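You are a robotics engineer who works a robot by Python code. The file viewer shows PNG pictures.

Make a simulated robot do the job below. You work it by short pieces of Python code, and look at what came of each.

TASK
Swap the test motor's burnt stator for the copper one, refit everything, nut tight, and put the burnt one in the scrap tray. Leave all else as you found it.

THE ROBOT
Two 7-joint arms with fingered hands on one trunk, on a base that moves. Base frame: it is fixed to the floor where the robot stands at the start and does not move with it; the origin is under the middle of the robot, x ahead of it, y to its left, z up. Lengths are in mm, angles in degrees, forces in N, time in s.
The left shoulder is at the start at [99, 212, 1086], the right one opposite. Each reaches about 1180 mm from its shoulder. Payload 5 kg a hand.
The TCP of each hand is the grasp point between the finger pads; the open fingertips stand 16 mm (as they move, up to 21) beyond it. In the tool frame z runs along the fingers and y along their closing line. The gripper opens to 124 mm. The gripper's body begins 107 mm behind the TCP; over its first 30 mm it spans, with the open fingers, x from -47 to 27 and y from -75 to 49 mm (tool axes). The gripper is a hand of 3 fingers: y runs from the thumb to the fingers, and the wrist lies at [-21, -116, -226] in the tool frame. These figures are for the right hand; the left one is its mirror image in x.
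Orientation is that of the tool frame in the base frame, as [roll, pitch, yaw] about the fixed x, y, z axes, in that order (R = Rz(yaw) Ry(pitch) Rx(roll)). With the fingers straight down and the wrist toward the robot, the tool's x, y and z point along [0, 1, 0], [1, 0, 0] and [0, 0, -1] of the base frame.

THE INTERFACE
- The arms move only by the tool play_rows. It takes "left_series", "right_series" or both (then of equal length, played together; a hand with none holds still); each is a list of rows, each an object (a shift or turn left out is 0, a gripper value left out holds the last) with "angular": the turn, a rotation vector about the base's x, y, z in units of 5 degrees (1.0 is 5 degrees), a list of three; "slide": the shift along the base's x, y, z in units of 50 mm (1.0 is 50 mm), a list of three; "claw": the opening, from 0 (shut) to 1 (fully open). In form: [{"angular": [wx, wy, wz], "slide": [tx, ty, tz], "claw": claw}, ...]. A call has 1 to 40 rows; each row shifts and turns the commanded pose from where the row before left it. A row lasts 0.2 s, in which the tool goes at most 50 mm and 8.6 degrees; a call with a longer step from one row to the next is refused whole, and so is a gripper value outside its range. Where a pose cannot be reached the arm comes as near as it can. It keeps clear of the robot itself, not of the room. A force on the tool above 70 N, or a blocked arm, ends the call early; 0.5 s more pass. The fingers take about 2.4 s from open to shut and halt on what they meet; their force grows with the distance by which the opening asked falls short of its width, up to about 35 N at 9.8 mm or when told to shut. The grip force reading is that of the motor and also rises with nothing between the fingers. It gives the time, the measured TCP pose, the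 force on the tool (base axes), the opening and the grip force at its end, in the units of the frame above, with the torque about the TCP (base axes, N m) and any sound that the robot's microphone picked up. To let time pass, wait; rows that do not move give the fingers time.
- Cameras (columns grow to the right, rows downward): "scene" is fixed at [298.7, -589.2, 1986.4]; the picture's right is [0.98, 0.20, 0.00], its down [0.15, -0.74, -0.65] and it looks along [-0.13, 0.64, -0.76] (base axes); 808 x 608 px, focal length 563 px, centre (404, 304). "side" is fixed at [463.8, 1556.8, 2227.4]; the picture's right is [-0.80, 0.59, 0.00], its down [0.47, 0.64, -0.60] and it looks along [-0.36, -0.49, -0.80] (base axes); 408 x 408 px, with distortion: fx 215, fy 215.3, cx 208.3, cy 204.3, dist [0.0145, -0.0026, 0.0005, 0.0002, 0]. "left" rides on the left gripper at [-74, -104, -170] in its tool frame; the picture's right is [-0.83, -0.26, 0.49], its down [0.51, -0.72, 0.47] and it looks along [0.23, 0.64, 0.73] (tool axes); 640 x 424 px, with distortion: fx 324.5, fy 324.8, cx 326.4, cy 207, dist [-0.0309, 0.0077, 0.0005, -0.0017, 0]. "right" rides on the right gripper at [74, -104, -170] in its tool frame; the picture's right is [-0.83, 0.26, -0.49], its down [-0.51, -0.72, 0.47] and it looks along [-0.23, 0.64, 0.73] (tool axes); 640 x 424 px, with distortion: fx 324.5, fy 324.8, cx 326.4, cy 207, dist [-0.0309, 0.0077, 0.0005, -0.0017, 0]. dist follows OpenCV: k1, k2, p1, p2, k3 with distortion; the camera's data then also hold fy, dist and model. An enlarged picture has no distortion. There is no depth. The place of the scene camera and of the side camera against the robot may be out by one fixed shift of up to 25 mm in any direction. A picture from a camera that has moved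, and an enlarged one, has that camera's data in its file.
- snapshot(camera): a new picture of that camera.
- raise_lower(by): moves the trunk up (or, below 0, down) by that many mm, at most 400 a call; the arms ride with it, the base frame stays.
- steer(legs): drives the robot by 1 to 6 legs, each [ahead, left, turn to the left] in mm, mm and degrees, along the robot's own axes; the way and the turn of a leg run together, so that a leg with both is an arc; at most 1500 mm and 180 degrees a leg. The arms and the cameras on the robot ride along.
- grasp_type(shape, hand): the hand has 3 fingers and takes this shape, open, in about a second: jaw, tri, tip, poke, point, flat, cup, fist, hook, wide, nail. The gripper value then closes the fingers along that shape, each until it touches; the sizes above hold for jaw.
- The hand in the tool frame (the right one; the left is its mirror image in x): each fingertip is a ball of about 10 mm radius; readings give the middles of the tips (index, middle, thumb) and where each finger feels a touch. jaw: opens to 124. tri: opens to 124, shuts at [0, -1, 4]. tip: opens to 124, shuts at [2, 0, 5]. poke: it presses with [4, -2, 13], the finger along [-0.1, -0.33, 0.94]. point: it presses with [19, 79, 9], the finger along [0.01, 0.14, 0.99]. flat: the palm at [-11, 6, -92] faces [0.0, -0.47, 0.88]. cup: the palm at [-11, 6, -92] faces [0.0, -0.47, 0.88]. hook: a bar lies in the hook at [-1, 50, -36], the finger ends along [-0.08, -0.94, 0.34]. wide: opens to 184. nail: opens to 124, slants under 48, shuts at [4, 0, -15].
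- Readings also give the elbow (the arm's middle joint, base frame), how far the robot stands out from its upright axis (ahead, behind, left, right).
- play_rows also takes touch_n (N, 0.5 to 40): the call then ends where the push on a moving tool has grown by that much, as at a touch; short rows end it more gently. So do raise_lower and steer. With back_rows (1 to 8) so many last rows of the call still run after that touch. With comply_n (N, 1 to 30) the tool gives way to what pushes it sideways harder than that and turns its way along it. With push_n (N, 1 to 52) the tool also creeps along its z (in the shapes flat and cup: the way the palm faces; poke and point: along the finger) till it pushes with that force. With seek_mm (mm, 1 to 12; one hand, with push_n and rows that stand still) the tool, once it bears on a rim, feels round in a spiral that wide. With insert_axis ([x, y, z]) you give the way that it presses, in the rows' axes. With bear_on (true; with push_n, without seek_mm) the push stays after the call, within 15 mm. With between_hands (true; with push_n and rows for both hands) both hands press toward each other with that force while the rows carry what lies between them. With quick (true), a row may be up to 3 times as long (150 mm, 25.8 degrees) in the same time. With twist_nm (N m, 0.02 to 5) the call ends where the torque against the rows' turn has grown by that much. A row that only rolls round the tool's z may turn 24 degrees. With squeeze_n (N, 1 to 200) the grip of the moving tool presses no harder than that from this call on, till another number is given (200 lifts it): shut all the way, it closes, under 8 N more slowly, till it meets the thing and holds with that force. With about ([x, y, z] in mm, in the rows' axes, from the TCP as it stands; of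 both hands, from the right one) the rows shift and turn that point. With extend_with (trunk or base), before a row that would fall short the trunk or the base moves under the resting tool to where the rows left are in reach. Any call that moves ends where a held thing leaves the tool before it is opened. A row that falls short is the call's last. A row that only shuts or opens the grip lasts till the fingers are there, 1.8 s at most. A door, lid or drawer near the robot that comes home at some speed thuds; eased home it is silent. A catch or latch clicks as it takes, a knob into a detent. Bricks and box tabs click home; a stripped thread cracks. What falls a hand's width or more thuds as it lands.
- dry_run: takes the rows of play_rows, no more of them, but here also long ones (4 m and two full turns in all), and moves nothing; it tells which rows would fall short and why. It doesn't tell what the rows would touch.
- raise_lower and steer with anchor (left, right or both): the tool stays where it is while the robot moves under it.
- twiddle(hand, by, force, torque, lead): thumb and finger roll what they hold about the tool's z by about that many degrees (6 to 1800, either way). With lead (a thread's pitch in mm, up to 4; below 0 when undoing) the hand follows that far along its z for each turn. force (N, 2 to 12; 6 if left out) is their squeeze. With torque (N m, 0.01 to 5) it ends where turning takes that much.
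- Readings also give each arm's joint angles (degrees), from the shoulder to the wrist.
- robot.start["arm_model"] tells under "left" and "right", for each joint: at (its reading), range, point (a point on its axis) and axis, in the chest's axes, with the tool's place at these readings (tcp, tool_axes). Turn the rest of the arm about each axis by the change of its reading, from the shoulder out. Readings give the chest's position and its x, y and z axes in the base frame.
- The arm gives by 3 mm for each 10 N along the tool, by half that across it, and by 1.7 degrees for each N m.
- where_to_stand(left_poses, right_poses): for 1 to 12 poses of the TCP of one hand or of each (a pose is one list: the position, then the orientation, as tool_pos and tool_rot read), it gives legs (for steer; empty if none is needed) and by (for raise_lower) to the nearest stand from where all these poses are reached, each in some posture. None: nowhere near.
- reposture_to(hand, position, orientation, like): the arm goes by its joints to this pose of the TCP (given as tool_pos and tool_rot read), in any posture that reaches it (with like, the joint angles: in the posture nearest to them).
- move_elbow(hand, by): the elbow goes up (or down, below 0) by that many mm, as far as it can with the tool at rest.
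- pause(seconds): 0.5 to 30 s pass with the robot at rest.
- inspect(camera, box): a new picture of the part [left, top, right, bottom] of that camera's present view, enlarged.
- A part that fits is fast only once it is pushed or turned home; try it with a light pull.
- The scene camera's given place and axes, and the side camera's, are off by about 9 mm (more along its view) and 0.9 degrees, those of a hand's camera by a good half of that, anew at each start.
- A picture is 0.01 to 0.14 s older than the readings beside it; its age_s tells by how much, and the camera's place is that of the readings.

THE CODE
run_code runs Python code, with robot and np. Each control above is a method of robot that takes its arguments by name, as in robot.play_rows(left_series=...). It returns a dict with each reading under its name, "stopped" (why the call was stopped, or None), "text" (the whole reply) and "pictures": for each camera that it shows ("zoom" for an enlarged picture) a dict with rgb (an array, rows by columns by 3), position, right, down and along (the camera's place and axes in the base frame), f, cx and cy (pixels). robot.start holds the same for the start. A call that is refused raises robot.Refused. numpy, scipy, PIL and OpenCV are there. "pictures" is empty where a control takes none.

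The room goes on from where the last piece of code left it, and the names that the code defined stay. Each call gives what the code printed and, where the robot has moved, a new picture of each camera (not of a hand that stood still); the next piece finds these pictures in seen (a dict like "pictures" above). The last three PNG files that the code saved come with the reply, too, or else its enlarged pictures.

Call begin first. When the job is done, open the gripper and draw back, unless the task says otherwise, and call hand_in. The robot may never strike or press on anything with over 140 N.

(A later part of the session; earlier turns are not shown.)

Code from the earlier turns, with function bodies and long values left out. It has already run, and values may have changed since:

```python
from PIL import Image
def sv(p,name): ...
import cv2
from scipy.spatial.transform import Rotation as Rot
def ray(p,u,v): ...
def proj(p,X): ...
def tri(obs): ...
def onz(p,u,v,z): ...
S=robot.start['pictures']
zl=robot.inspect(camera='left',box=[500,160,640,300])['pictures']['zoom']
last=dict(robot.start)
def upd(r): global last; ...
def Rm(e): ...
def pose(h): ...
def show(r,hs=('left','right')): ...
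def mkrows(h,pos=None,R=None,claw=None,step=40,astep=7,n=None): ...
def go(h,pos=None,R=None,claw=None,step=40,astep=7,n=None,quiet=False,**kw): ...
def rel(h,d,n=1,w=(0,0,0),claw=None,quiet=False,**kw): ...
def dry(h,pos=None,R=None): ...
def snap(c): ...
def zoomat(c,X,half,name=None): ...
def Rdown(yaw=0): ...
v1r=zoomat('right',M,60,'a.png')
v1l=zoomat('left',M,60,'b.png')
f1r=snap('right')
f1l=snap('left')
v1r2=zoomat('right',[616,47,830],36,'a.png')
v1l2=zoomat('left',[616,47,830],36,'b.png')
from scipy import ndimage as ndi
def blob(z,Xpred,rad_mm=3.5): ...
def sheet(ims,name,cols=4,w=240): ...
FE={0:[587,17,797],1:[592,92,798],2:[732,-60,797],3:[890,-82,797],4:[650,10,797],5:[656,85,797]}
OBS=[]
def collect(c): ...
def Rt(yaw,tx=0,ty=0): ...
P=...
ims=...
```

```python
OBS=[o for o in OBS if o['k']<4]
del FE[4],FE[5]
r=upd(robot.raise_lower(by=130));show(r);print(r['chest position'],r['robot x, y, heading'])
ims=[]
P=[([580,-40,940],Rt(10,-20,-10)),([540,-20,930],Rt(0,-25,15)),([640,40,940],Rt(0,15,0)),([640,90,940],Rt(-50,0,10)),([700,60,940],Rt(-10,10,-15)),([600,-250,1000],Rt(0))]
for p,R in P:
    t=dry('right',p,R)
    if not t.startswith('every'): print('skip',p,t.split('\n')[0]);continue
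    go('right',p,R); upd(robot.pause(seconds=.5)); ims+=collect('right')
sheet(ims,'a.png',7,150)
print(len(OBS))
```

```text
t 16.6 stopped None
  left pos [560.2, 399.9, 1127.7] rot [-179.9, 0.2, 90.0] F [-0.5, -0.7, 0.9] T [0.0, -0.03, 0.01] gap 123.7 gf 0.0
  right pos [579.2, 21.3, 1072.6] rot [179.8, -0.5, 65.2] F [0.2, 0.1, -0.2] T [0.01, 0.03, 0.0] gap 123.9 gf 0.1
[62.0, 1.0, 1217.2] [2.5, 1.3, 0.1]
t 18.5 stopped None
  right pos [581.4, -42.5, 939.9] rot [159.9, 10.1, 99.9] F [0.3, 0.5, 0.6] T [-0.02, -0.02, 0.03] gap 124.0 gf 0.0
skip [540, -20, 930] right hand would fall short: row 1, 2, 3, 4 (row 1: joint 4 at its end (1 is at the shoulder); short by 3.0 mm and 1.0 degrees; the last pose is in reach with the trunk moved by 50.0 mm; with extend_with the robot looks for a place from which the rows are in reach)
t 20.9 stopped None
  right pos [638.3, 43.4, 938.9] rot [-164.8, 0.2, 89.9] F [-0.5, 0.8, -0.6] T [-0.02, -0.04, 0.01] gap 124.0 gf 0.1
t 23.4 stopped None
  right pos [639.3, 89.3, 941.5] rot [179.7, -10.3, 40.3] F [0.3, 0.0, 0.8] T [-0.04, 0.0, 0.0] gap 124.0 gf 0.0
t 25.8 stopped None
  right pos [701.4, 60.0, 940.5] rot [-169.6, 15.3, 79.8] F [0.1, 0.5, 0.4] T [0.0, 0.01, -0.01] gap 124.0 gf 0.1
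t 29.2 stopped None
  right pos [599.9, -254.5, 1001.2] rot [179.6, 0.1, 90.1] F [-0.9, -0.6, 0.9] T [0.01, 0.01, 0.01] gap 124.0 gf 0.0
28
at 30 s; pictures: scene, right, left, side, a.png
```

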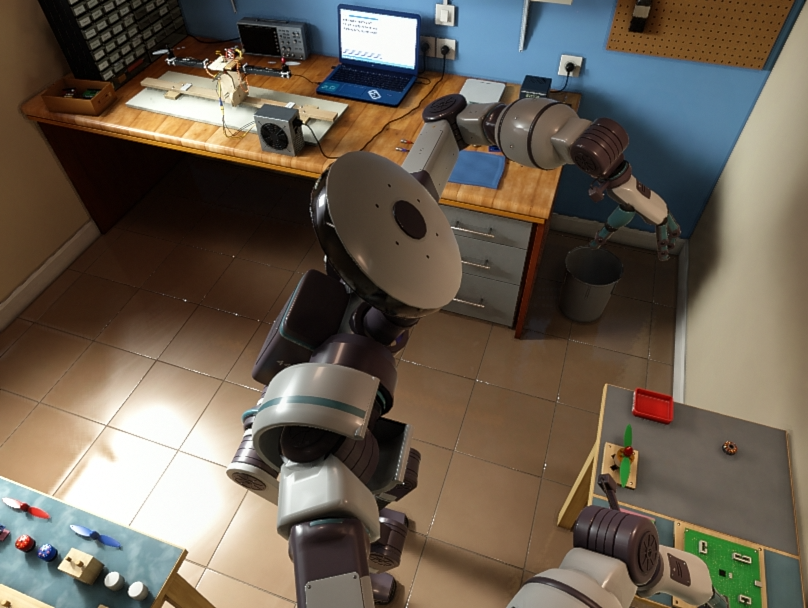

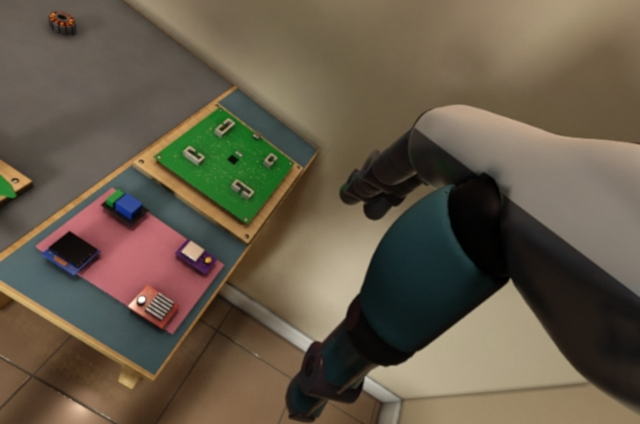

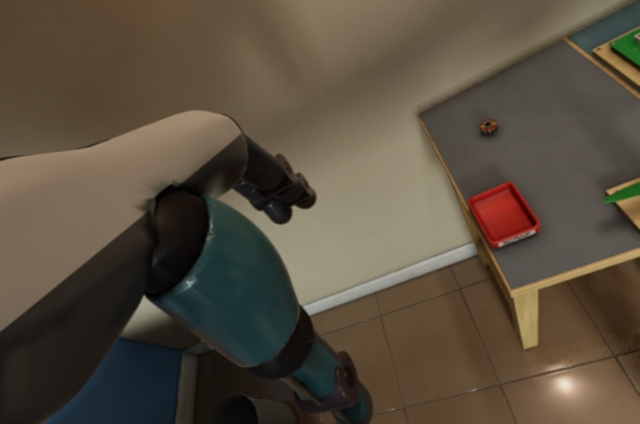

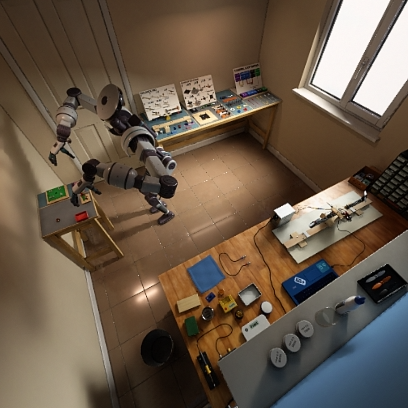

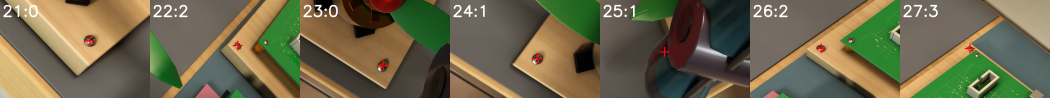

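```python
OBS=[o for i,o in enumerate(OBS) if i not in(25,27)]
go('right',[600,-330,1000],Rt(0))
ims=[]
P=[([600,160,950],Rt(0)),([600,120,945],Rt(-30)),([620,130,950],Rt(-55)),([620,90,950],Rt(-35,15,-15)),([590,130,945],Rt(-10,-20,10)),([590,80,945],Rt(25)),([620,40,945],Rt(40,0,-10)),([640,60,945],Rt(0,15,0))]
for p,R in P:
    t=dry('left',p,R)
    if not t.startswith('every'): print('skip',p,t.split('\n')[0]);continue
    go('left',p,R); upd(robot.pause(seconds=.5)); ims+=collect('left')
sheet(ims,'a.png',7,150)
from scipy.optimize import least_squares
NOM={'right':np.array([74,-104,-170.]),'left':np.array([-74,-104,-170.])}
def corr(c,o,d,tR,x):
    q=x[:6] if c=='right' else x[6:12]
    return o+tR.apply(q[:3]), (tR*Rot.from_rotvec(q[3:],degrees=True)*tR.inv()).apply(d)
def resid(x,prior=True):
    out=[]
    for ob in OBS:
        o,d=corr(ob['c'],ob['o'],ob['d'],ob['tR'],x);X=x[12+3*ob['k']:15+3*ob['k']]
        out.append(np.cross(X-o,d)/np.linalg.norm(X-o)*300)
    out=np.concatenate(out)
    if prior: out=np.r_[out,x[:12]/np.tile([4,4,4,.5,.5,.5],2)*.4]
    return out
x0=np.r_[np.zeros(12),np.concatenate([FE[k] for k in range(4)])]
sol=least_squares(resid,x0,loss='soft_l1',f_scale=.7)
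print(sol.x[:6],sol.x[6:12]);print(sol.x[12:].reshape(-1,3))
e=np.linalg.norm(resid(sol.x,False).reshape(-1,3),axis=1)
print([(i,o['c'][0],o['k'],round(float(a),1)) for i,(o,a) in enumerate(zip(OBS,e))])
```

```text
t 30.8 stopped None
  right pos [600.8, -323.0, 1000.1] rot [-179.7, -0.1, 90.2] F [0.0, 1.0, -0.5] T [0.0, 0.06, 0.02] gap 124.0 gf 0.0
t 32.9 stopped None
  left pos [596.7, 159.5, 950.5] rot [-179.9, 0.1, 90.0] F [0.0, -0.6, 0.4] T [-0.01, -0.02, -0.03] gap 123.7 gf 0.0
t 34.7 stopped None
  left pos [601.9, 118.2, 945.6] rot [180.0, -0.7, 59.9] F [-0.4, -0.9, 0.1] T [0.02, 0.03, 0.03] gap 123.7 gf 0.0
t 36.4 stopped None
  left pos [619.5, 130.7, 949.3] rot [-179.8, 0.3, 34.7] F [1.2, 0.4, 0.5] T [0.0, -0.01, 0.01] gap 123.7 gf 0.0
t 38.2 stopped None
  left pos [618.7, 90.2, 949.1] rot [-164.7, 14.9, 55.3] F [0.1, 0.7, -0.1] T [-0.02, 0.02, -0.05] gap 123.7 gf 0.2
skip [590, 130, 945] left hand would fall short: row 8 (row 8: joint 4 at its end (1 is at the shoulder); short by 4.0 mm and 3.0 degrees; the last pose is in reach with the trunk moved by 50.0 mm; with extend_with the robot looks for a place from which the rows are in reach)
t 41.2 stopped None
  left pos [590.7, 80.7, 946.0] rot [179.6, -0.1, 114.9] F [0.2, -0.8, 0.1] T [-0.02, 0.0, -0.01] gap 123.7 gf 0.0
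t 42.8 stopped None
  left pos [620.6, 41.9, 944.6] rot [-179.8, 10.3, 129.9] F [0.2, -1.4, 0.4] T [-0.01, -0.04, 0.01] gap 123.7 gf 0.1
t 45.2 stopped None
  left pos [639.8, 58.0, 944.3] rot [-164.8, 0.3, 89.9] F [-0.6, -0.9, 0.1] T [-0.01, 0.03, -0.01] gap 123.7 gf 0.0
[ 4.62 -2.32 -1.32 -0.04  0.09 -0.19] [-5.79  2.91 -4.02  0.14  0.26 -0.22]
[[579.37  20.88 814.43]
 [588.71  92.59 813.89]
 [721.49 -54.7  812.48]
 [872.36 -73.66 812.34]]
[(0, 'l', 0, 0.6), (1, 'l', 1, 0.6), (2, 'l', 2, 0.5), (3, 'r', 0, 1.3), (4, 'r', 1, 1.0), (5, 'r', 2, 0.9), (6, 'r', 3, 0.6), (7, 'r', 0, 0.9), (8, 'r', 1, 0.8), (9, 'r', 2, 0.3), (10, 'r', 3, 0.2), (11, 'r', 0, 1.0), (12, 'r', 1, 0.9), (13, 'r', 0, 0.9), (14, 'r', 1, 1.0), (15, 'r', 0, 0.2), (16, 'r', 1, 0.6), (17, 'r', 0, 1.0), (18, 'r', 1, 0.5), (19, 'r', 2, 0.4), (20, 'r', 3, 0.4), (21, 'r', 0, 0.4), (22, 'r', 2, 0.6), (23, 'r', 0, 1.5), (24, 'r', 1, 1.8), (25, 'r', 2, 0.7), (26, 'l', 0, 0.5), (27, 'l', 1, 0.5), (28, 'l', 2, 0.5), (29, 'l', 3, 0.4), (30, 'l', 0, 0.5), (31, 'l', 1, 0.2), (32, 'l', 2, 0.4), (33, 'l', 3, 0.2), (34, 'l', 0, 0.8), (35, 'l', 1, 0.7), (36, 'l', 2, 0.6), (37, 'l', 0, 1.1), (38, 'l', 1, 1.2), (39, 'l', 2, 0.6), (40, 'l', 3, 0.4), (41, 'l', 1, 1.0), (42, 'l', 1, 5.2)]
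at 46 s; pictures: scene, right, left, side, a.png
```

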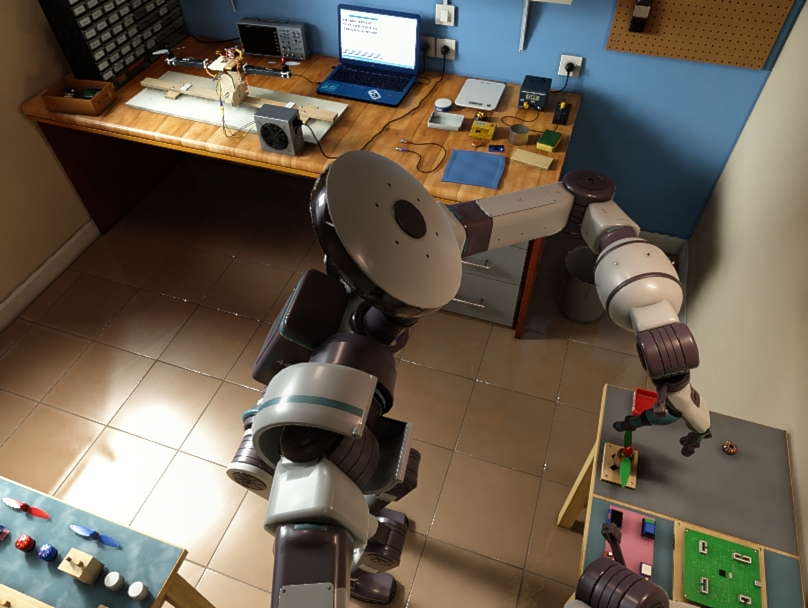

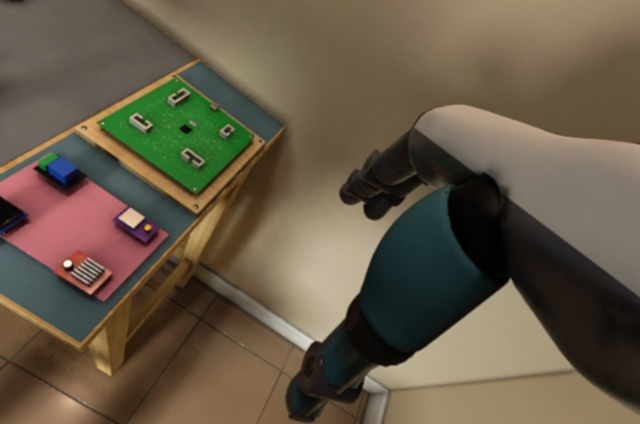

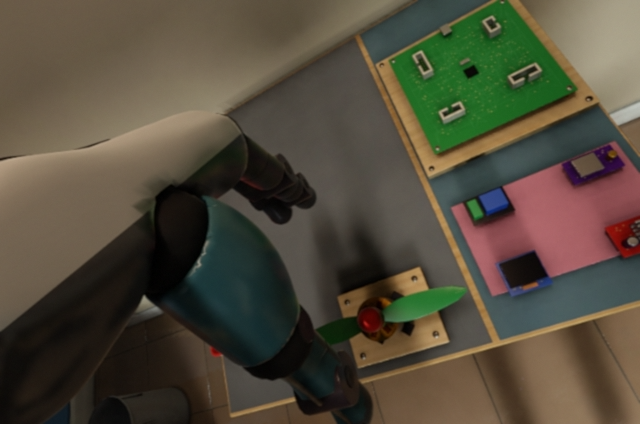

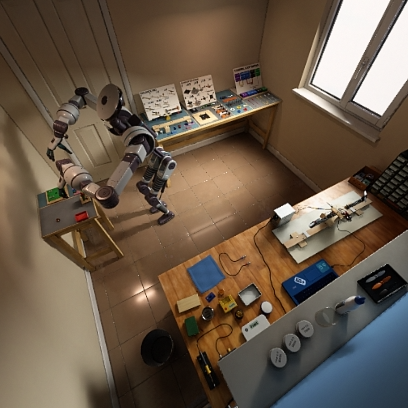

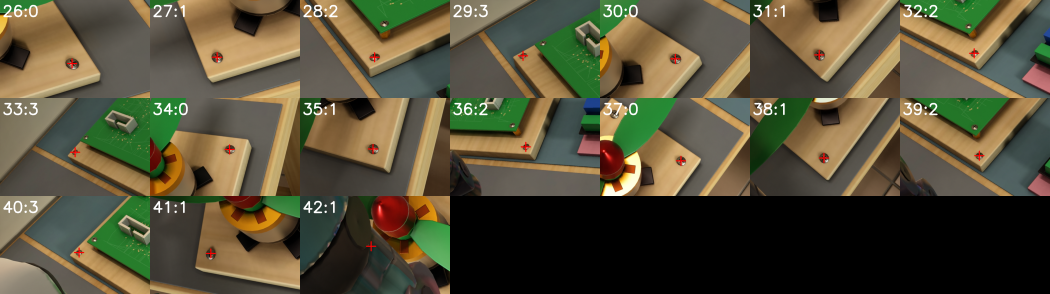

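```python
OBS=[o for i,o in enumerate(OBS) if i!=42]
sol=least_squares(resid,sol.x,loss='soft_l1',f_scale=.7);CAL=sol.x.copy()
print(CAL[:6],CAL[6:12]);print(CAL[12:].reshape(-1,3))
J=sol.jac;print('sd',np.sqrt(np.diag(np.linalg.inv(J.T@J)))*.5)
def fix(p,c,tR=None):
    if p.get('fixed'): return p
    if tR is None: tR=pose(c)[1]
    q=CAL[:6] if c=='right' else CAL[6:12]
    D=tR*Rot.from_rotvec(q[3:],degrees=True)*tR.inv()
    p=dict(p);p['position']=np.array(p['position'])+tR.apply(q[:3])
    for k in('right','down','along'): p[k]=D.apply(np.array(p[k],float))
    p['fixed']=True;p['c']=c;p['tp'],p['tR']=pose(c)[0],tR
    return p
def snap(c):
    p=robot.snapshot(camera=c)['pictures'][c]
    return fix(p,c) if c in('left','right') else p
def zoomat(c,X,half,name=None):
    p=snap(c);u,v=proj(p,X)
    H,W=p['rgb'].shape[:2];hw=half*W/H
    u=np.clip(u,hw,W-hw);v=np.clip(v,half,H-half)
    z=robot.inspect(camera=c,box=[int(u-hw),int(v-half),int(u+hw),int(v+half)])['pictures']['zoom']
    if c in('left','right'): z=fix(z,c)
    if name: sv(z,name)
    return z
R0=Rdown()
A_r,A_l,A_r2,A_l2,F_r,F_l=[fix(p,c,R0) for p,c in((v1r,'right'),(v1l,'left'),(v1r2,'right'),(v1l2,'left'),(f1r,'right'),(f1l,'left'))]
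print('nut tip',tri([(A_r,329,93),(A_l,294,138)]))
print('prop tip L',tri([(F_r,58,117),(A_l,2,336)]))
print('prop tip R',tri([(A_r,583,351),(F_l,620,137)]))
print('stator',tri([(F_r,184,43),(F_l,365,117)]))
print('foot',tri([(A_r,296,348),(A_l,405,346)]))
print('vent',tri([(A_r2,278,206),(A_l2,378,249)]),tri([(A_r2,314,211),(A_l2,397,228)]))
print('table corner',tri([(fix(S['left'],'left',R0),360,124),(fix(S['right'],'right',R0),86,31)]))
def circ(im,p,C,r,col=(0,255,255),ax=None):
    t=np.linspace(0,2*np.pi,60)
    B=np.eye(3) if ax is None else ax
    pts=np.array([proj(p,np.array(C)+r*(np.cos(a)*B[0]+np.sin(a)*B[1])) for a in t])
    cv2.polylines(im,[np.round(pts*16).astype(np.int32)],True,col,1,cv2.LINE_AA,4)
def big(p,s=1.5):
    q=dict(p);q['rgb']=cv2.resize(np.asarray(p['rgb']).astype(np.uint8),None,fx=s,fy=s,interpolation=cv2.INTER_CUBIC)
    q['f']=p['f']*s;q['cx']=(p['cx']+.5)*s-.5;q['cy']=(p['cy']+.5)*s-.5
    if 'fy' in p: q['fy']=p['fy']*s
    return q
def fitcirc(obs,x0):
    def f(x): return [np.linalg.norm(onz(p,u,v,x[2])[:2]-x[:2])-x[3] for p,pts in obs for u,v in pts]
    s=least_squares(f,x0);return s.x,np.abs(s.fun).max()
print('bell top',fitcirc([(A_r2,[(177,115),(190,172),(240,213),(310,230),(370,222),(445,115),(415,72),(193,77)]),(A_l2,[(154,200),(170,150),(200,281),(280,299),(360,284),(415,238),(431,195)])],[610,52,850,22]))
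print('bell bottom',fitcirc([(A_r2,[(188,272),(230,311),(300,327),(370,317),(410,288)]),(A_l2,[(195,357),(240,386),(300,393),(360,380),(405,347)])],[610,52,830,22]))
print('nut ring',fitcirc([(A_r2,[(250,65),(275,88),(320,99),(365,93),(395,68)]),(A_l2,[(207,135),(235,162),(275,171),(320,162),(355,130)])],[610,52,870,12]))
print('nut bottom',fitcirc([(A_r2,[(255,113),(278,135),(312,144),(348,143),(378,129)]),(A_l2,[(220,194),(246,211),(283,216),(320,208),(346,190)])],[610,52,860,12]))
```

```text
[ 4.78 -2.74 -1.29 -0.06  0.1  -0.17] [-4.8   1.56 -1.31 -0.2   0.09 -0.15]
[[579.13  21.03 814.07]
 [588.17  92.59 814.5 ]
 [721.   -54.56 812.5 ]
 [871.57 -73.54 812.79]]
sd [1.65 1.56 1.44 0.29 0.28 0.15 1.51 1.58 1.5  0.3  0.21 0.15 0.4  0.38 0.93 0.37 0.37 1.11 0.74 0.59 1.09 2.32 1.2  2.26]
nut tip (array([608.97,  53.42, 897.24]), array([0.45, 0.45]))
prop tip L (array([619.95, 128.98, 862.79]), array([0.33, 0.33]))
prop tip R (array([600.9 , -21.56, 863.8 ]), array([0.85, 0.85]))
stator (array([840.36, 138.98, 825.73]), array([0.83, 0.83]))
foot (array([586.83,  42.42, 817.25]), array([0.63, 0.63]))
vent (array([595.28,  49.76, 859.91]), array([0.41, 0.41])) (array([597.21,  45.78, 859.62]), array([0.64, 0.64]))
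table corner (array([983.19, 215.1 , 802.3 ]), array([2.09, 2.09]))
bell top (array([609.9 ,  53.52, 859.45,  17.78]), np.float64(0.7584737515563127))
bell bottom (array([610.2 ,  53.75, 828.32,  17.71]), np.float64(0.47620085811844604))
nut ring (array([608.82,  53.76, 882.66,   9.55]), np.float64(0.2974540102031913))
nut bottom (array([609.7 ,  53.82, 869.42,   9.38]), np.float64(0.5986659729972423))
at 46 s; pictures: none, as the robot has not moved
```

```python
AX=np.array([609.7,53.6])
def M3(z,dx=0,dy=0): return np.array([AX[0]+dx,AX[1]+dy,z])
print('edge',[onz(F_l,u,v,802).round() for u,v in((353,323),(640,226),(310,105))],[onz(F_r,u,v,802).round() for u,v in((176,288),(326,104),(0,178))])
print('tray',[onz(F_l,u,v,822).round() for u,v in((323,207),(369,186),(388,242),(337,262))])
def campos(h,p,R): return np.array(p)+R.apply(NOM[h])
def lookpose(h,R,target,u,v,D):
    p=snap(h);tp,tR=pose(h);o,d=ray(p,u,v);dt=tR.inv().apply(d);ot=tR.inv().apply(o-tp)
    return np.array(target)-R.apply(ot+dt*D)
for yaw,tx in((-20,-35),(-30,-35),(-40,-30),(0,-35),(-60,-35)):
    R=Rt(yaw,tx);p=lookpose('left',R,M3(855),490,215,270)
    print(yaw,tx,p,'cam',campos('left',p,R),'thumb',p+R.apply([0,-72,2]),'fing',p+R.apply([0,72,4]),'wrist',p+R.apply([21,-116,-226]));print('   ',dry('left',p,R).split('\n')[0])
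```

```text
edge [array([588., 264., 802.]), array([551.,  -8., 802.]), array([989., 212., 802.])] [array([558., -24., 802.]), array([947., -71., 802.]), array([575., 151., 802.])]
tray [array([738., 247., 822.]), array([728., 179., 822.]), array([644., 188., 822.]), array([653., 253., 822.])]
-20 -35 [602.9  185.8  902.08] cam [405.91 178.75 981.68] thumb [548.56 205.58 859.14] fing [660.48 164.85 940.1 ] wrist [ 398.99  282.37 1020.67]
    every row is in reach
-30 -35 [625.96 184.97 902.08] cam [430.74 212.24 981.68] thumb [575.88 213.89 859.14] fing [679.03 154.34 940.1 ] wrist [ 441.91  315.49 1020.67]
    every row is in reach
-40 -30 [651.82 177.39 906.4 ] cam [ 470.15  233.23 1001.62] thumb [604.82 216.83 868.67] fing [701.12 136.02 938.93] wrist [ 501.8   330.69 1044.12]
    every row is in reach
0 -35 [558.1  175.51 902.08] cam [375.4  101.51 981.68] thumb [500.27 175.51 859.14] fing [619.37 175.51 940.1 ] wrist [ 333.45  196.51 1020.67]
    left hand would fall short: row 6, 7, 8 (row 6: joint 4 at its end (1 is at the shoulder); short by 18.0 mm and 6.0 degrees; the last pose is in reach with the trunk moved by 50.0 mm; with extend_with the robot looks for a place from which the rows are in reach)
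-60 -35 [689.47 159.24 902.08] cam [534.04 280.46 981.68] thumb [660.56 209.32 859.14] fing [720.11 106.18 940.1 ] wrist [ 595.33  364.29 1020.67]
    every row is in reach
at 46 s; pictures: scene, side
```

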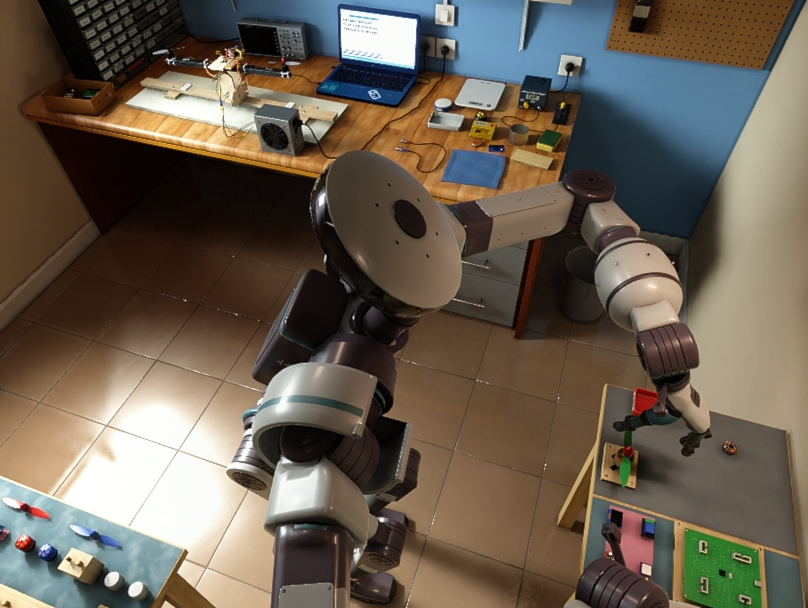

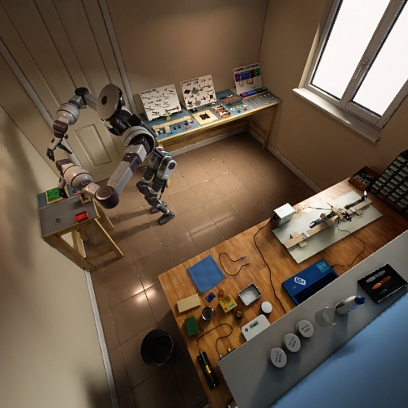

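```python
for yaw,tx,u,v,D in((-30,-50,450,150,290),(-40,-50,450,150,290),(-40,-55,470,170,290),(-50,-50,450,150,290)):
    R=Rt(yaw,tx);p=lookpose('left',R,M3(855),u,v,D)
    print(yaw,tx,p,'cam',campos('left',p,R),'thumb',p+R.apply([0,-72,2]),'fing',p+R.apply([0,72,4]),'wrist',p+R.apply([21,-116,-226]));print('   ',dry('left',p,R).split('\n')[0])
```

```text
-30 -50 [595.64 207.26 830.65] cam [387.96 241.72 860.26] thumb [556.88 229.64 774.21] fing [638.37 182.59 883.24] wrist [391.63 349.3  887.06]
    every row is in reach
-40 -50 [622.53 207.37 830.65] cam [424.   277.36 860.26] thumb [588.25 236.14 774.21] fing [660.33 175.65 883.24] wrist [446.29 382.67 887.06]
    every row is in reach
-40 -55 [627.67 209.31 845.46] cam [427.73 280.47 857.78] thumb [597.29 234.8  785.34] fing [661.82 180.66 902.15] wrist [448.38 387.16 880.07]
    every row is in reach
-50 -50 [649.04 202.81 830.65] cam [465.67 306.21 860.26] thumb [620.28 237.09 774.21] fing [680.76 165.01 883.24] wrist [505.92 406.05 887.06]
    every row is in reach
at 46 s; pictures: scene, side
```

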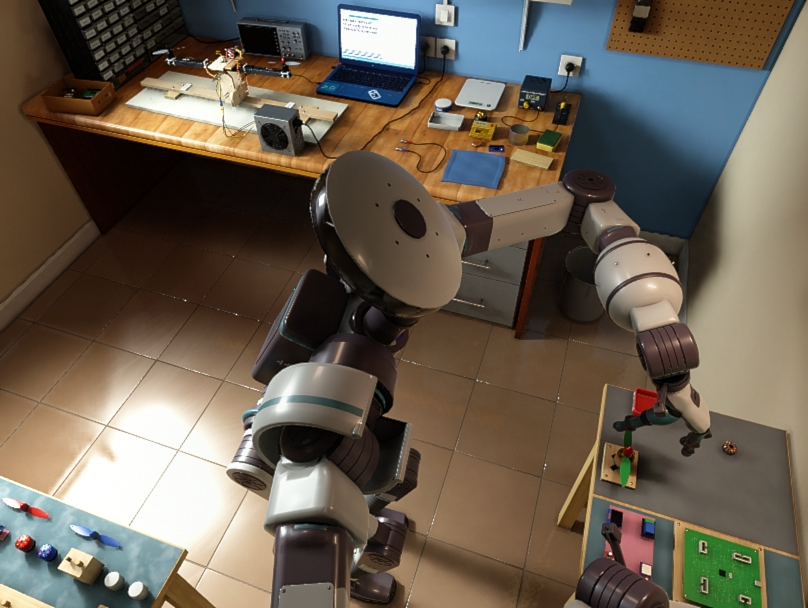

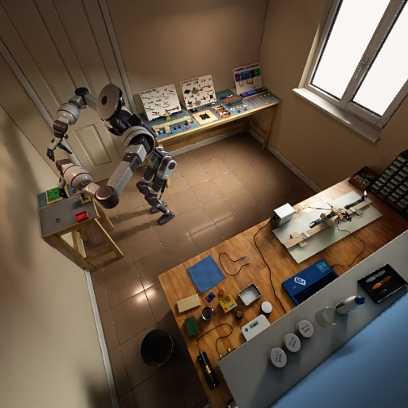

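```python
go('left',[590,215,980],Rt(-30,-20),claw=0.15)
go('left',[590,215,940],Rt(-30,-55))
go('left',[590,210,875],Rt(-30,-55),step=20,touch_n=6)
upd(robot.pause(seconds=.5))
s1=zoomat('left',M3(855),55,'a.png');print(s1['position'])
im=big(s1);I=im['rgb']
for z,r in((859.5,17.75),(828.3,17.75),(882.7,9.5),(869.4,9.5)): circ(I,im,M3(z),r)
Image.fromarray(I).save('b.png')
```

```text
t 47.9 stopped None
  left pos [587.3, 215.2, 980.7] rot [159.6, 0.0, 60.2] F [0.0, 0.3, 0.2] T [-0.01, 0.0, 0.02] gap 20.8 gf 0.0
t 49.6 stopped None
  left pos [590.7, 214.7, 940.0] rot [125.3, -0.3, 60.1] F [0.6, -0.4, -0.5] T [0.0, 0.0, 0.0] gap 18.0 gf 0.0
t 52.7 stopped None
  left pos [591.6, 209.6, 875.6] rot [124.9, 0.0, 60.1] F [0.5, 0.1, 0.3] T [-0.01, 0.0, 0.01] gap 18.0 gf 0.0
[377.96 240.43 889.63]
at 53 s; pictures: scene, left, side, a.png, b.png
```

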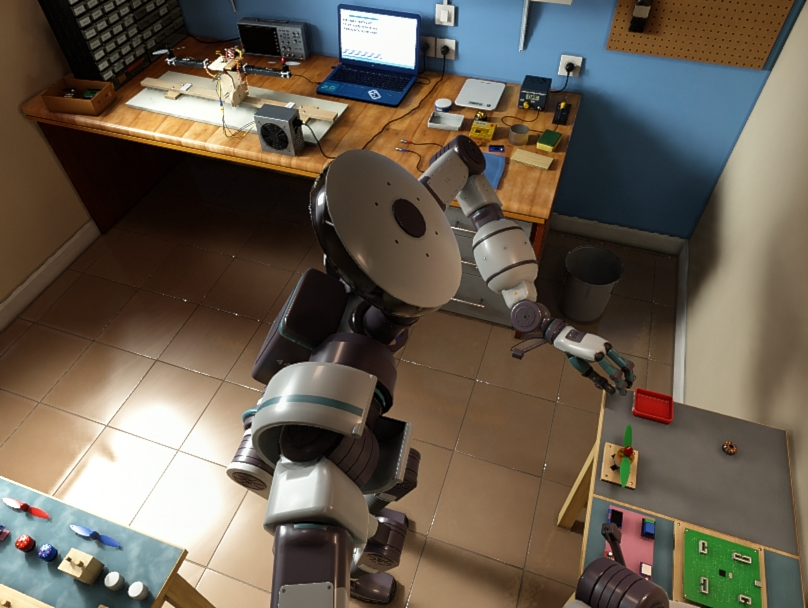

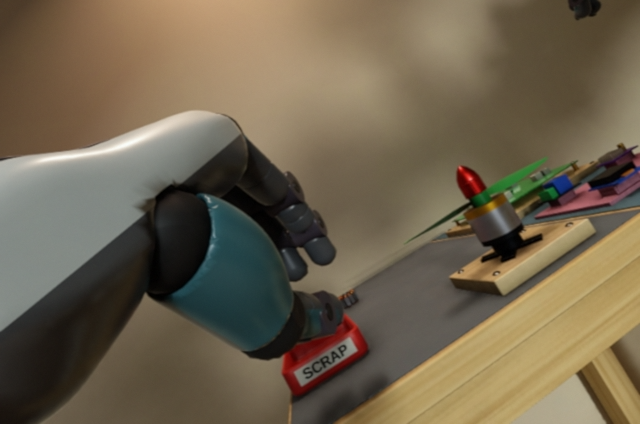

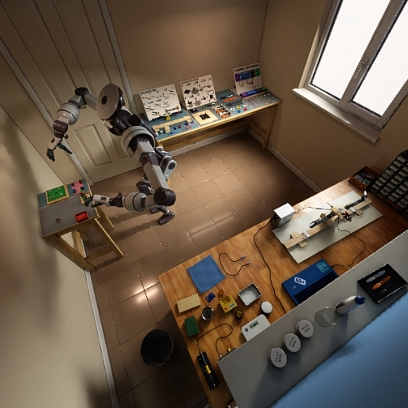

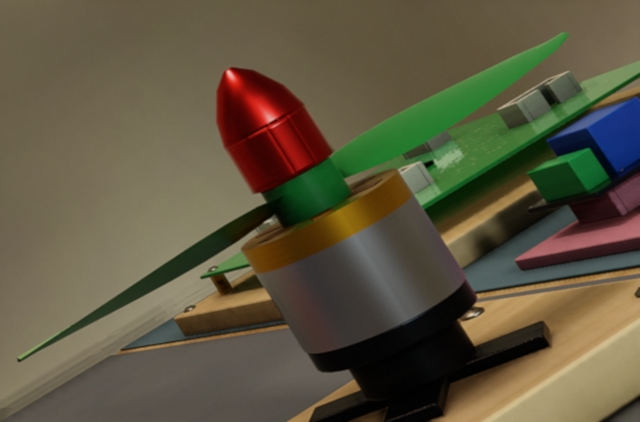

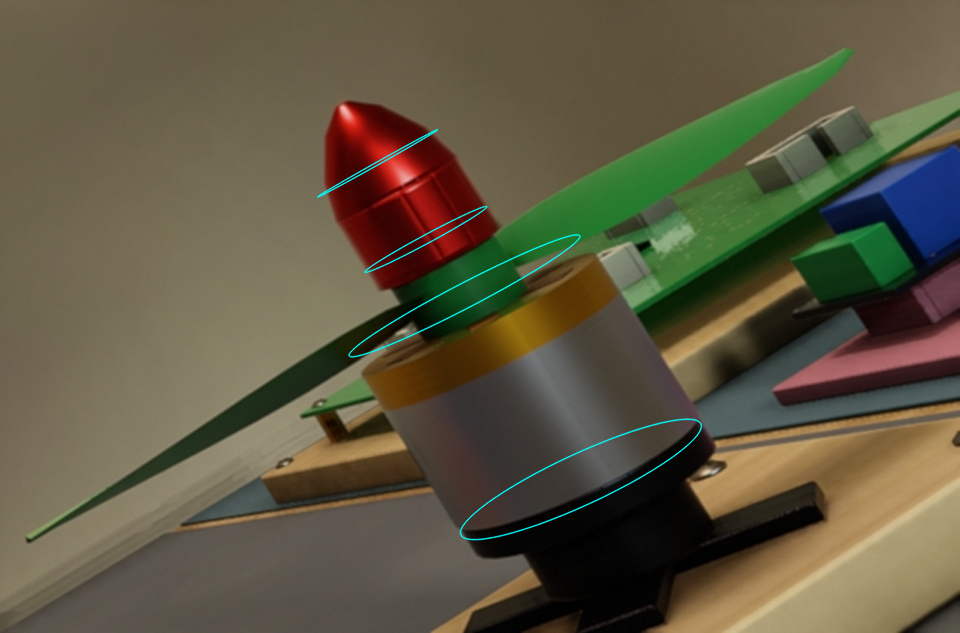

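```python
def unfix_ray(p,u,v,cal):
    o,d=ray(p,u,v);tR=p['tR'];q=cal[:6] if p['c']=='right' else cal[6:12]
    return o-tR.apply(q[:3]),(tR*Rot.from_rotvec(q[3:],degrees=True).inv()*tR.inv()).apply(d)
def addobs(p,k,u,v):
    o,d=unfix_ray(p,u,v,CAL);OBS.append(dict(c=p['c'],k=k,o=o,d=d,tR=p['tR'],tp=p['tp']))
for k in range(4): FE[k]=list(CAL[12+3*k:15+3*k])
zz=[zoomat('left',X,36) for X in (FE[0],FE[1])]
sheet([z['rgb'] for z in zz],'a.png',2,640)
for z,X in zip(zz,(FE[0],FE[1])): print(proj(z,X))
def side(p,C,name=None,hw=45,zr=(810,905),s=8,grid=True):
    C=np.array(C[:2],float);n=C-p['position'][:2];n/=np.linalg.norm(n);e=np.array([n[1],-n[0]])
    a=np.arange(-hw,hw,1/s);zs=np.arange(zr[1],zr[0],-1/s)
    A,Z=np.meshgrid(a,zs);X=np.stack([C[0]+A*e[0],C[1]+A*e[1],Z],-1)-p['position']
    w=X@p['along'];U=(X@p['right'])/w*p['f']+p['cx'];V=(X@p['down'])/w*p.get('fy',p['f'])+p['cy']
    I=cv2.remap(np.asarray(p['rgb']).astype(np.uint8),U.astype(np.float32),V.astype(np.float32),cv2.INTER_CUBIC)
    I=(255*(I/255.)**.75).astype(np.uint8)
    if grid:
        G=I.copy()
        for z in range(int(np.ceil(zr[0]/10)*10),int(zr[1]),10):
            y=int(round((zr[1]-z)*s));cv2.line(G,(0,y),(I.shape[1],y),(0,255,255),1);cv2.putText(I,str(z),(2,y-2),0,.45,(255,255,0),1);cv2.putText(G,str(z),(2,y-2),0,.45,(255,255,0),1)
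        for x in range(-(int(hw)//10)*10,int(hw),10):
            u=int(round((x+hw)*s));cv2.line(G,(u,0),(u,I.shape[0]),(255,255,255) if x==0 else (0,255,255),1)
        I=cv2.addWeighted(I,.65,G,.35,0)
    if name: Image.fromarray(I).save(name);print('side: right dir',e,'cam',p['position'])
    return I
side(s1,AX,'b.png');
```

```text
[319.08 213.77]
[321.68 210.15]
side: right dir [-0.63 -0.78] cam [377.96 240.43 889.63]
at 53 s; pictures: a.png, b.png
```

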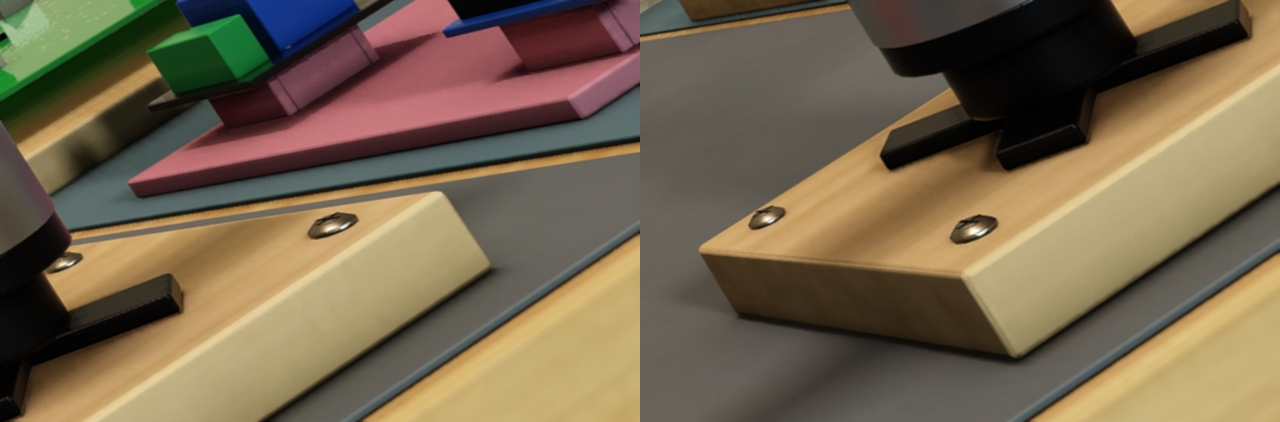

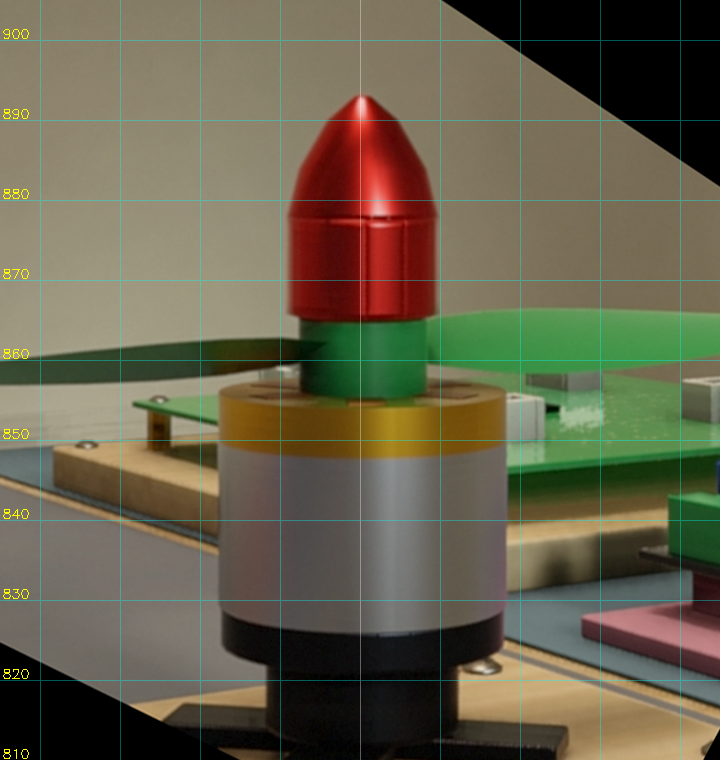

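```python
addobs(zz[0],0,332.5,226);addobs(zz[1],1,333.5,229)
FE[4]=[620,129,862];FE[5]=[601,-21.5,863]
addobs(F_r,4,58,117);addobs(A_l,4,2,336);addobs(s1,4,18,360)
addobs(A_r,5,583,351);addobs(F_l,5,620,137);addobs(s1,5,568,33)
def refit():
    global CAL,sol
    x0=np.r_[CAL[:12],np.concatenate([FE[k] for k in range(len(FE))])]
    sol=least_squares(resid,x0,loss='soft_l1',f_scale=.7);CAL=sol.x.copy()
    for k in FE: FE[k]=list(CAL[12+3*k:15+3*k])
    print(CAL[:6],CAL[6:12]);print(CAL[12:].reshape(-1,3))
    J=sol.jac;print('sd',np.sqrt(np.diag(np.linalg.inv(J.T@J)))[:15]*.5)
    e=np.linalg.norm(resid(sol.x,False).reshape(-1,3),axis=1);print(e.round(1))
refit()
tp,tR=pose('left');z=zoomat('left',tp,70);im=big(z);I=im['rgb']
print(last['left_fingertips'])
for t in last['left_fingertips']:
    X=tp+tR.apply(t);circ(I,im,X,10,ax=[im['right'],im['down']])
Image.fromarray(I).save('a.png')
```

```text
[ 3.77 -2.87  0.7  -0.08  0.25 -0.26] [-4.91  2.44 -0.34 -0.03  0.1  -0.25]
[[579.15  20.99 812.18]
 [588.23  92.76 812.04]
 [720.93 -54.18 810.96]
 [871.17 -72.87 811.12]
 [620.28 129.26 860.73]
 [601.2  -22.01 860.94]]
sd [1.6  1.51 1.37 0.29 0.26 0.14 1.2  1.43 1.23 0.27 0.18 0.13 0.36 0.38 0.74]
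[0.8 0.9 0.7 1.3 1.1 0.9 0.6 0.9 1.  0.3 0.3 0.9 0.7 1.  1.1 0.8 1.  1.  0.6 0.6 0.2 1.  0.8 1.6 2.  0.6 0.6 0.5 0.5 0.3 0.2 0.2 0.4 0.3 0.5 0.5 0.5 0.8 0.7
 0.5 0.  0.4 0.5 0.5 0.5 0.4 0.  1.1 0.1 1.3]
[[-8.7, 19.5, 5.1], [14.5, 19.1, 4.6], [0.5, -20.1, 3.9]]
at 53 s; pictures: a.png
```

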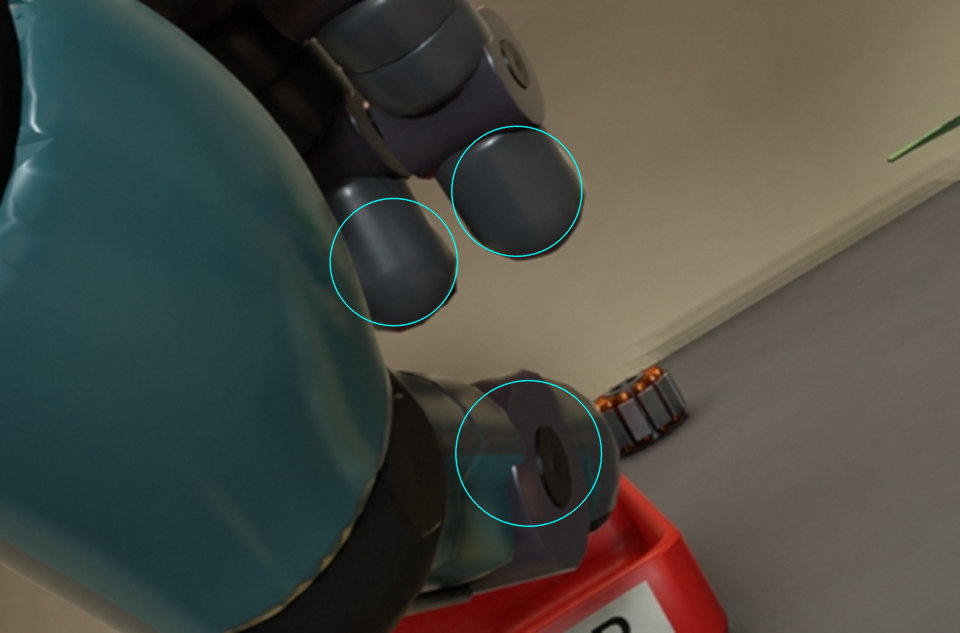

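```python
r=upd(robot.grasp_type(shape='tip',hand='right'))
go('right',[609,-60,990],Rt(10),claw=0.33)
go('right',[609,53.6,930],Rt(10),claw=0.33,step=25)
r=upd(robot.pause(seconds=.6));print(r['text'])
s2=zoomat('left',M3(885),80);side(s2,AX,'a.png',hw=55,zr=(815,960),s=6);
```

```text
t 56.9 stopped None
  right pos [613.2, -64.9, 986.8] rot [179.9, 0.0, 100.1] F [0.2, 0.5, 0.3] T [0.01, 0.03, -0.01] gap 42.7 gf 0.1
t 58.9 stopped None
  right pos [607.9, 55.7, 932.7] rot [179.9, 0.0, 100.1] F [-0.7, 0.3, 0.3] T [-0.04, -0.01, 0.01] gap 42.7 gf 0.0
time_s: 59.5
left_tool_pos: [591.6, 209.6, 875.9]
left_tool_rot: [125.0, 0.1, 60.1]
left_contact_force: [0.7, 0.1, 0.2]
left_mean force: [0.37, 0.26, 0.4]
left_torque: [0.02, 0.0, -0.01]
left_finger_gap: 18.0
left_grasp_force: 0.0
left_shape: jaw
left_fingertips: [[-8.7, 19.5, 5.1], [14.5, 19.1, 4.6], [0.5, -20.1, 3.9]]
left_joint angles: [58.6, 78.8, -72.2, 130.5, -76.8, -37.2, 134.6]
left_elbow: [151.1, 674.2, 1102.8]
right_tool_pos: [607.8, 55.4, 932.7]
right_tool_rot: [179.9, -0.1, 100.1]
right_contact_force: [-0.6, -0.3, -0.4]
right_mean force: [0.03, 0.13, -0.39]
right_torque: [-0.03, 0.01, 0.03]
right_finger_gap: 42.7
right_grasp_force: 0.0
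right_shape: tip
right_fingertips: [[1.0, 29.5, 5.5], [-12.8, -4.4, -57.8], [-0.9, -31.4, 4.5]]
right_joint angles: [131.4, 28.2, -109.5, 126.4, -128.1, 74.0, -82.3]
right_elbow: [507.7, -407.2, 1288.7]
trunk travel left (down, up): [-405.0, 158.0]
robot x, y, heading: [2.5, 1.3, 0.1]
stands out: [669.0, 269.0, 758.0, 492.0]
chest position: [59.2, 0.6, 1219.6]
chest axes: [[0.8712, 0.0, -0.491], [0.0, 1.0, -0.0001], [0.491, 0.0001, 0.8712]]
side: right dir [-0.63 -0.78] cam [379.13 239.69 889.8 ]
at 60 s; pictures: scene, right, side, a.png
```

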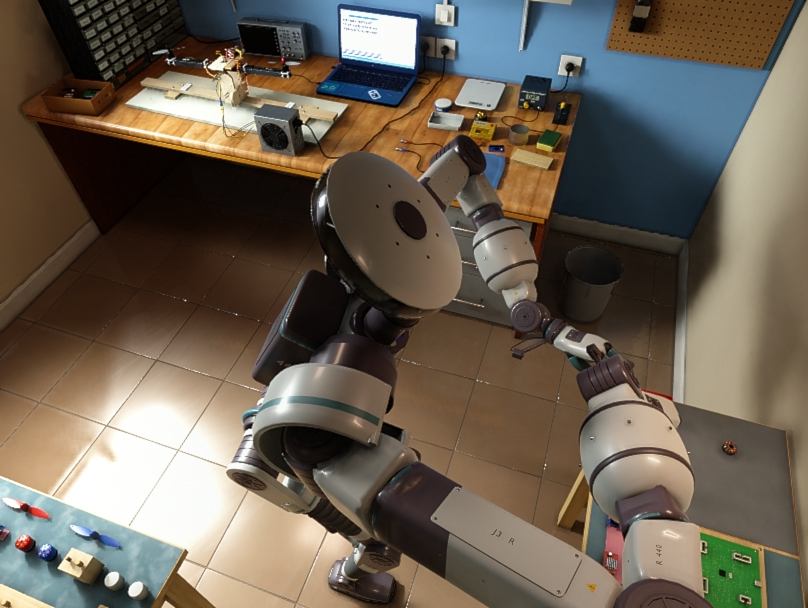

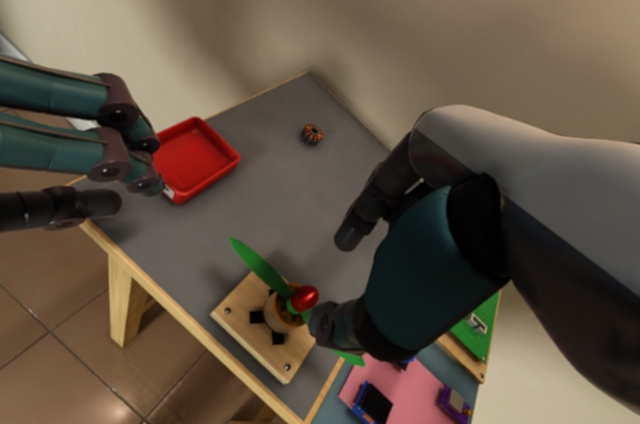

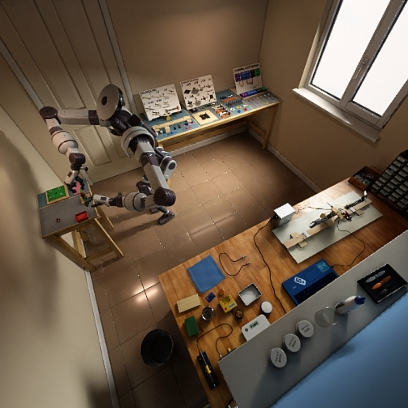

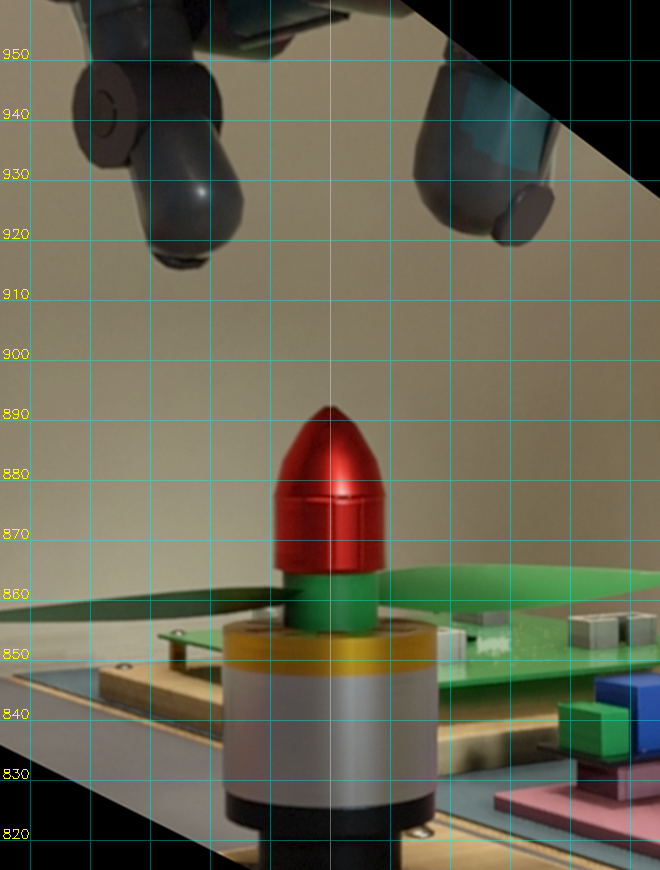

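```python
def settle(h,pos=None,R=None,tol=.4,it=3,quiet=False):
    for i in range(it):
        r=upd(robot.pause(seconds=.5));p,R_=pose(h)
        e=0 if pos is None else np.linalg.norm(p-pos);a=0 if R is None else np.degrees((R*R_.inv()).magnitude())
        if e<tol and a<.35: break
        go(h,pos,R,n=2,quiet=True)
    else: r=upd(robot.pause(seconds=.5))
    if not quiet: show(r,[h])
    return r
def mid(h):
    t=np.array(last[h+'_fingertips']);p,R=pose(h);return p+R.apply((t[0]+t[2])/2)
s3=zoomat('right',M3(865),50);side(s3,AX,'a.png',hw=40,zr=(815,910),s=7)
print('nut tip by both',)
R=Rt(10);tgt=M3(905)-R.apply([0,-0.9,0])
go('right',tgt,R,step=15);settle('right',tgt,R);print(mid('right'))
s4=zoomat('right',M3(875),50,'b.png')
s2=zoomat('left',M3(885),60);side(s2,AX,'c.png',hw=50,zr=(835,930),s=7);
```

```text
side: right dir [-0.45 -0.89] cam [ 490.62  113.31 1102.1 ]
nut tip by both
t 60.3 stopped None
  right pos [610.4, 55.1, 904.5] rot [-180.0, -0.1, 99.5] F [-0.3, -0.2, 0.0] T [-0.03, 0.04, -0.03] gap 42.7 gf 0.1
t 64.5 stopped None
  right pos [609.6, 54.4, 903.5] rot [179.9, 0.0, 100.0] F [-0.3, -0.2, -0.2] T [-0.01, 0.01, -0.02] gap 42.7 gf 0.0
[608.66  54.29 898.5 ]
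side: right dir [-0.63 -0.78] cam [379.13 239.59 889.8 ]
at 65 s; pictures: scene, right, side, a.png, b.png, c.png
```

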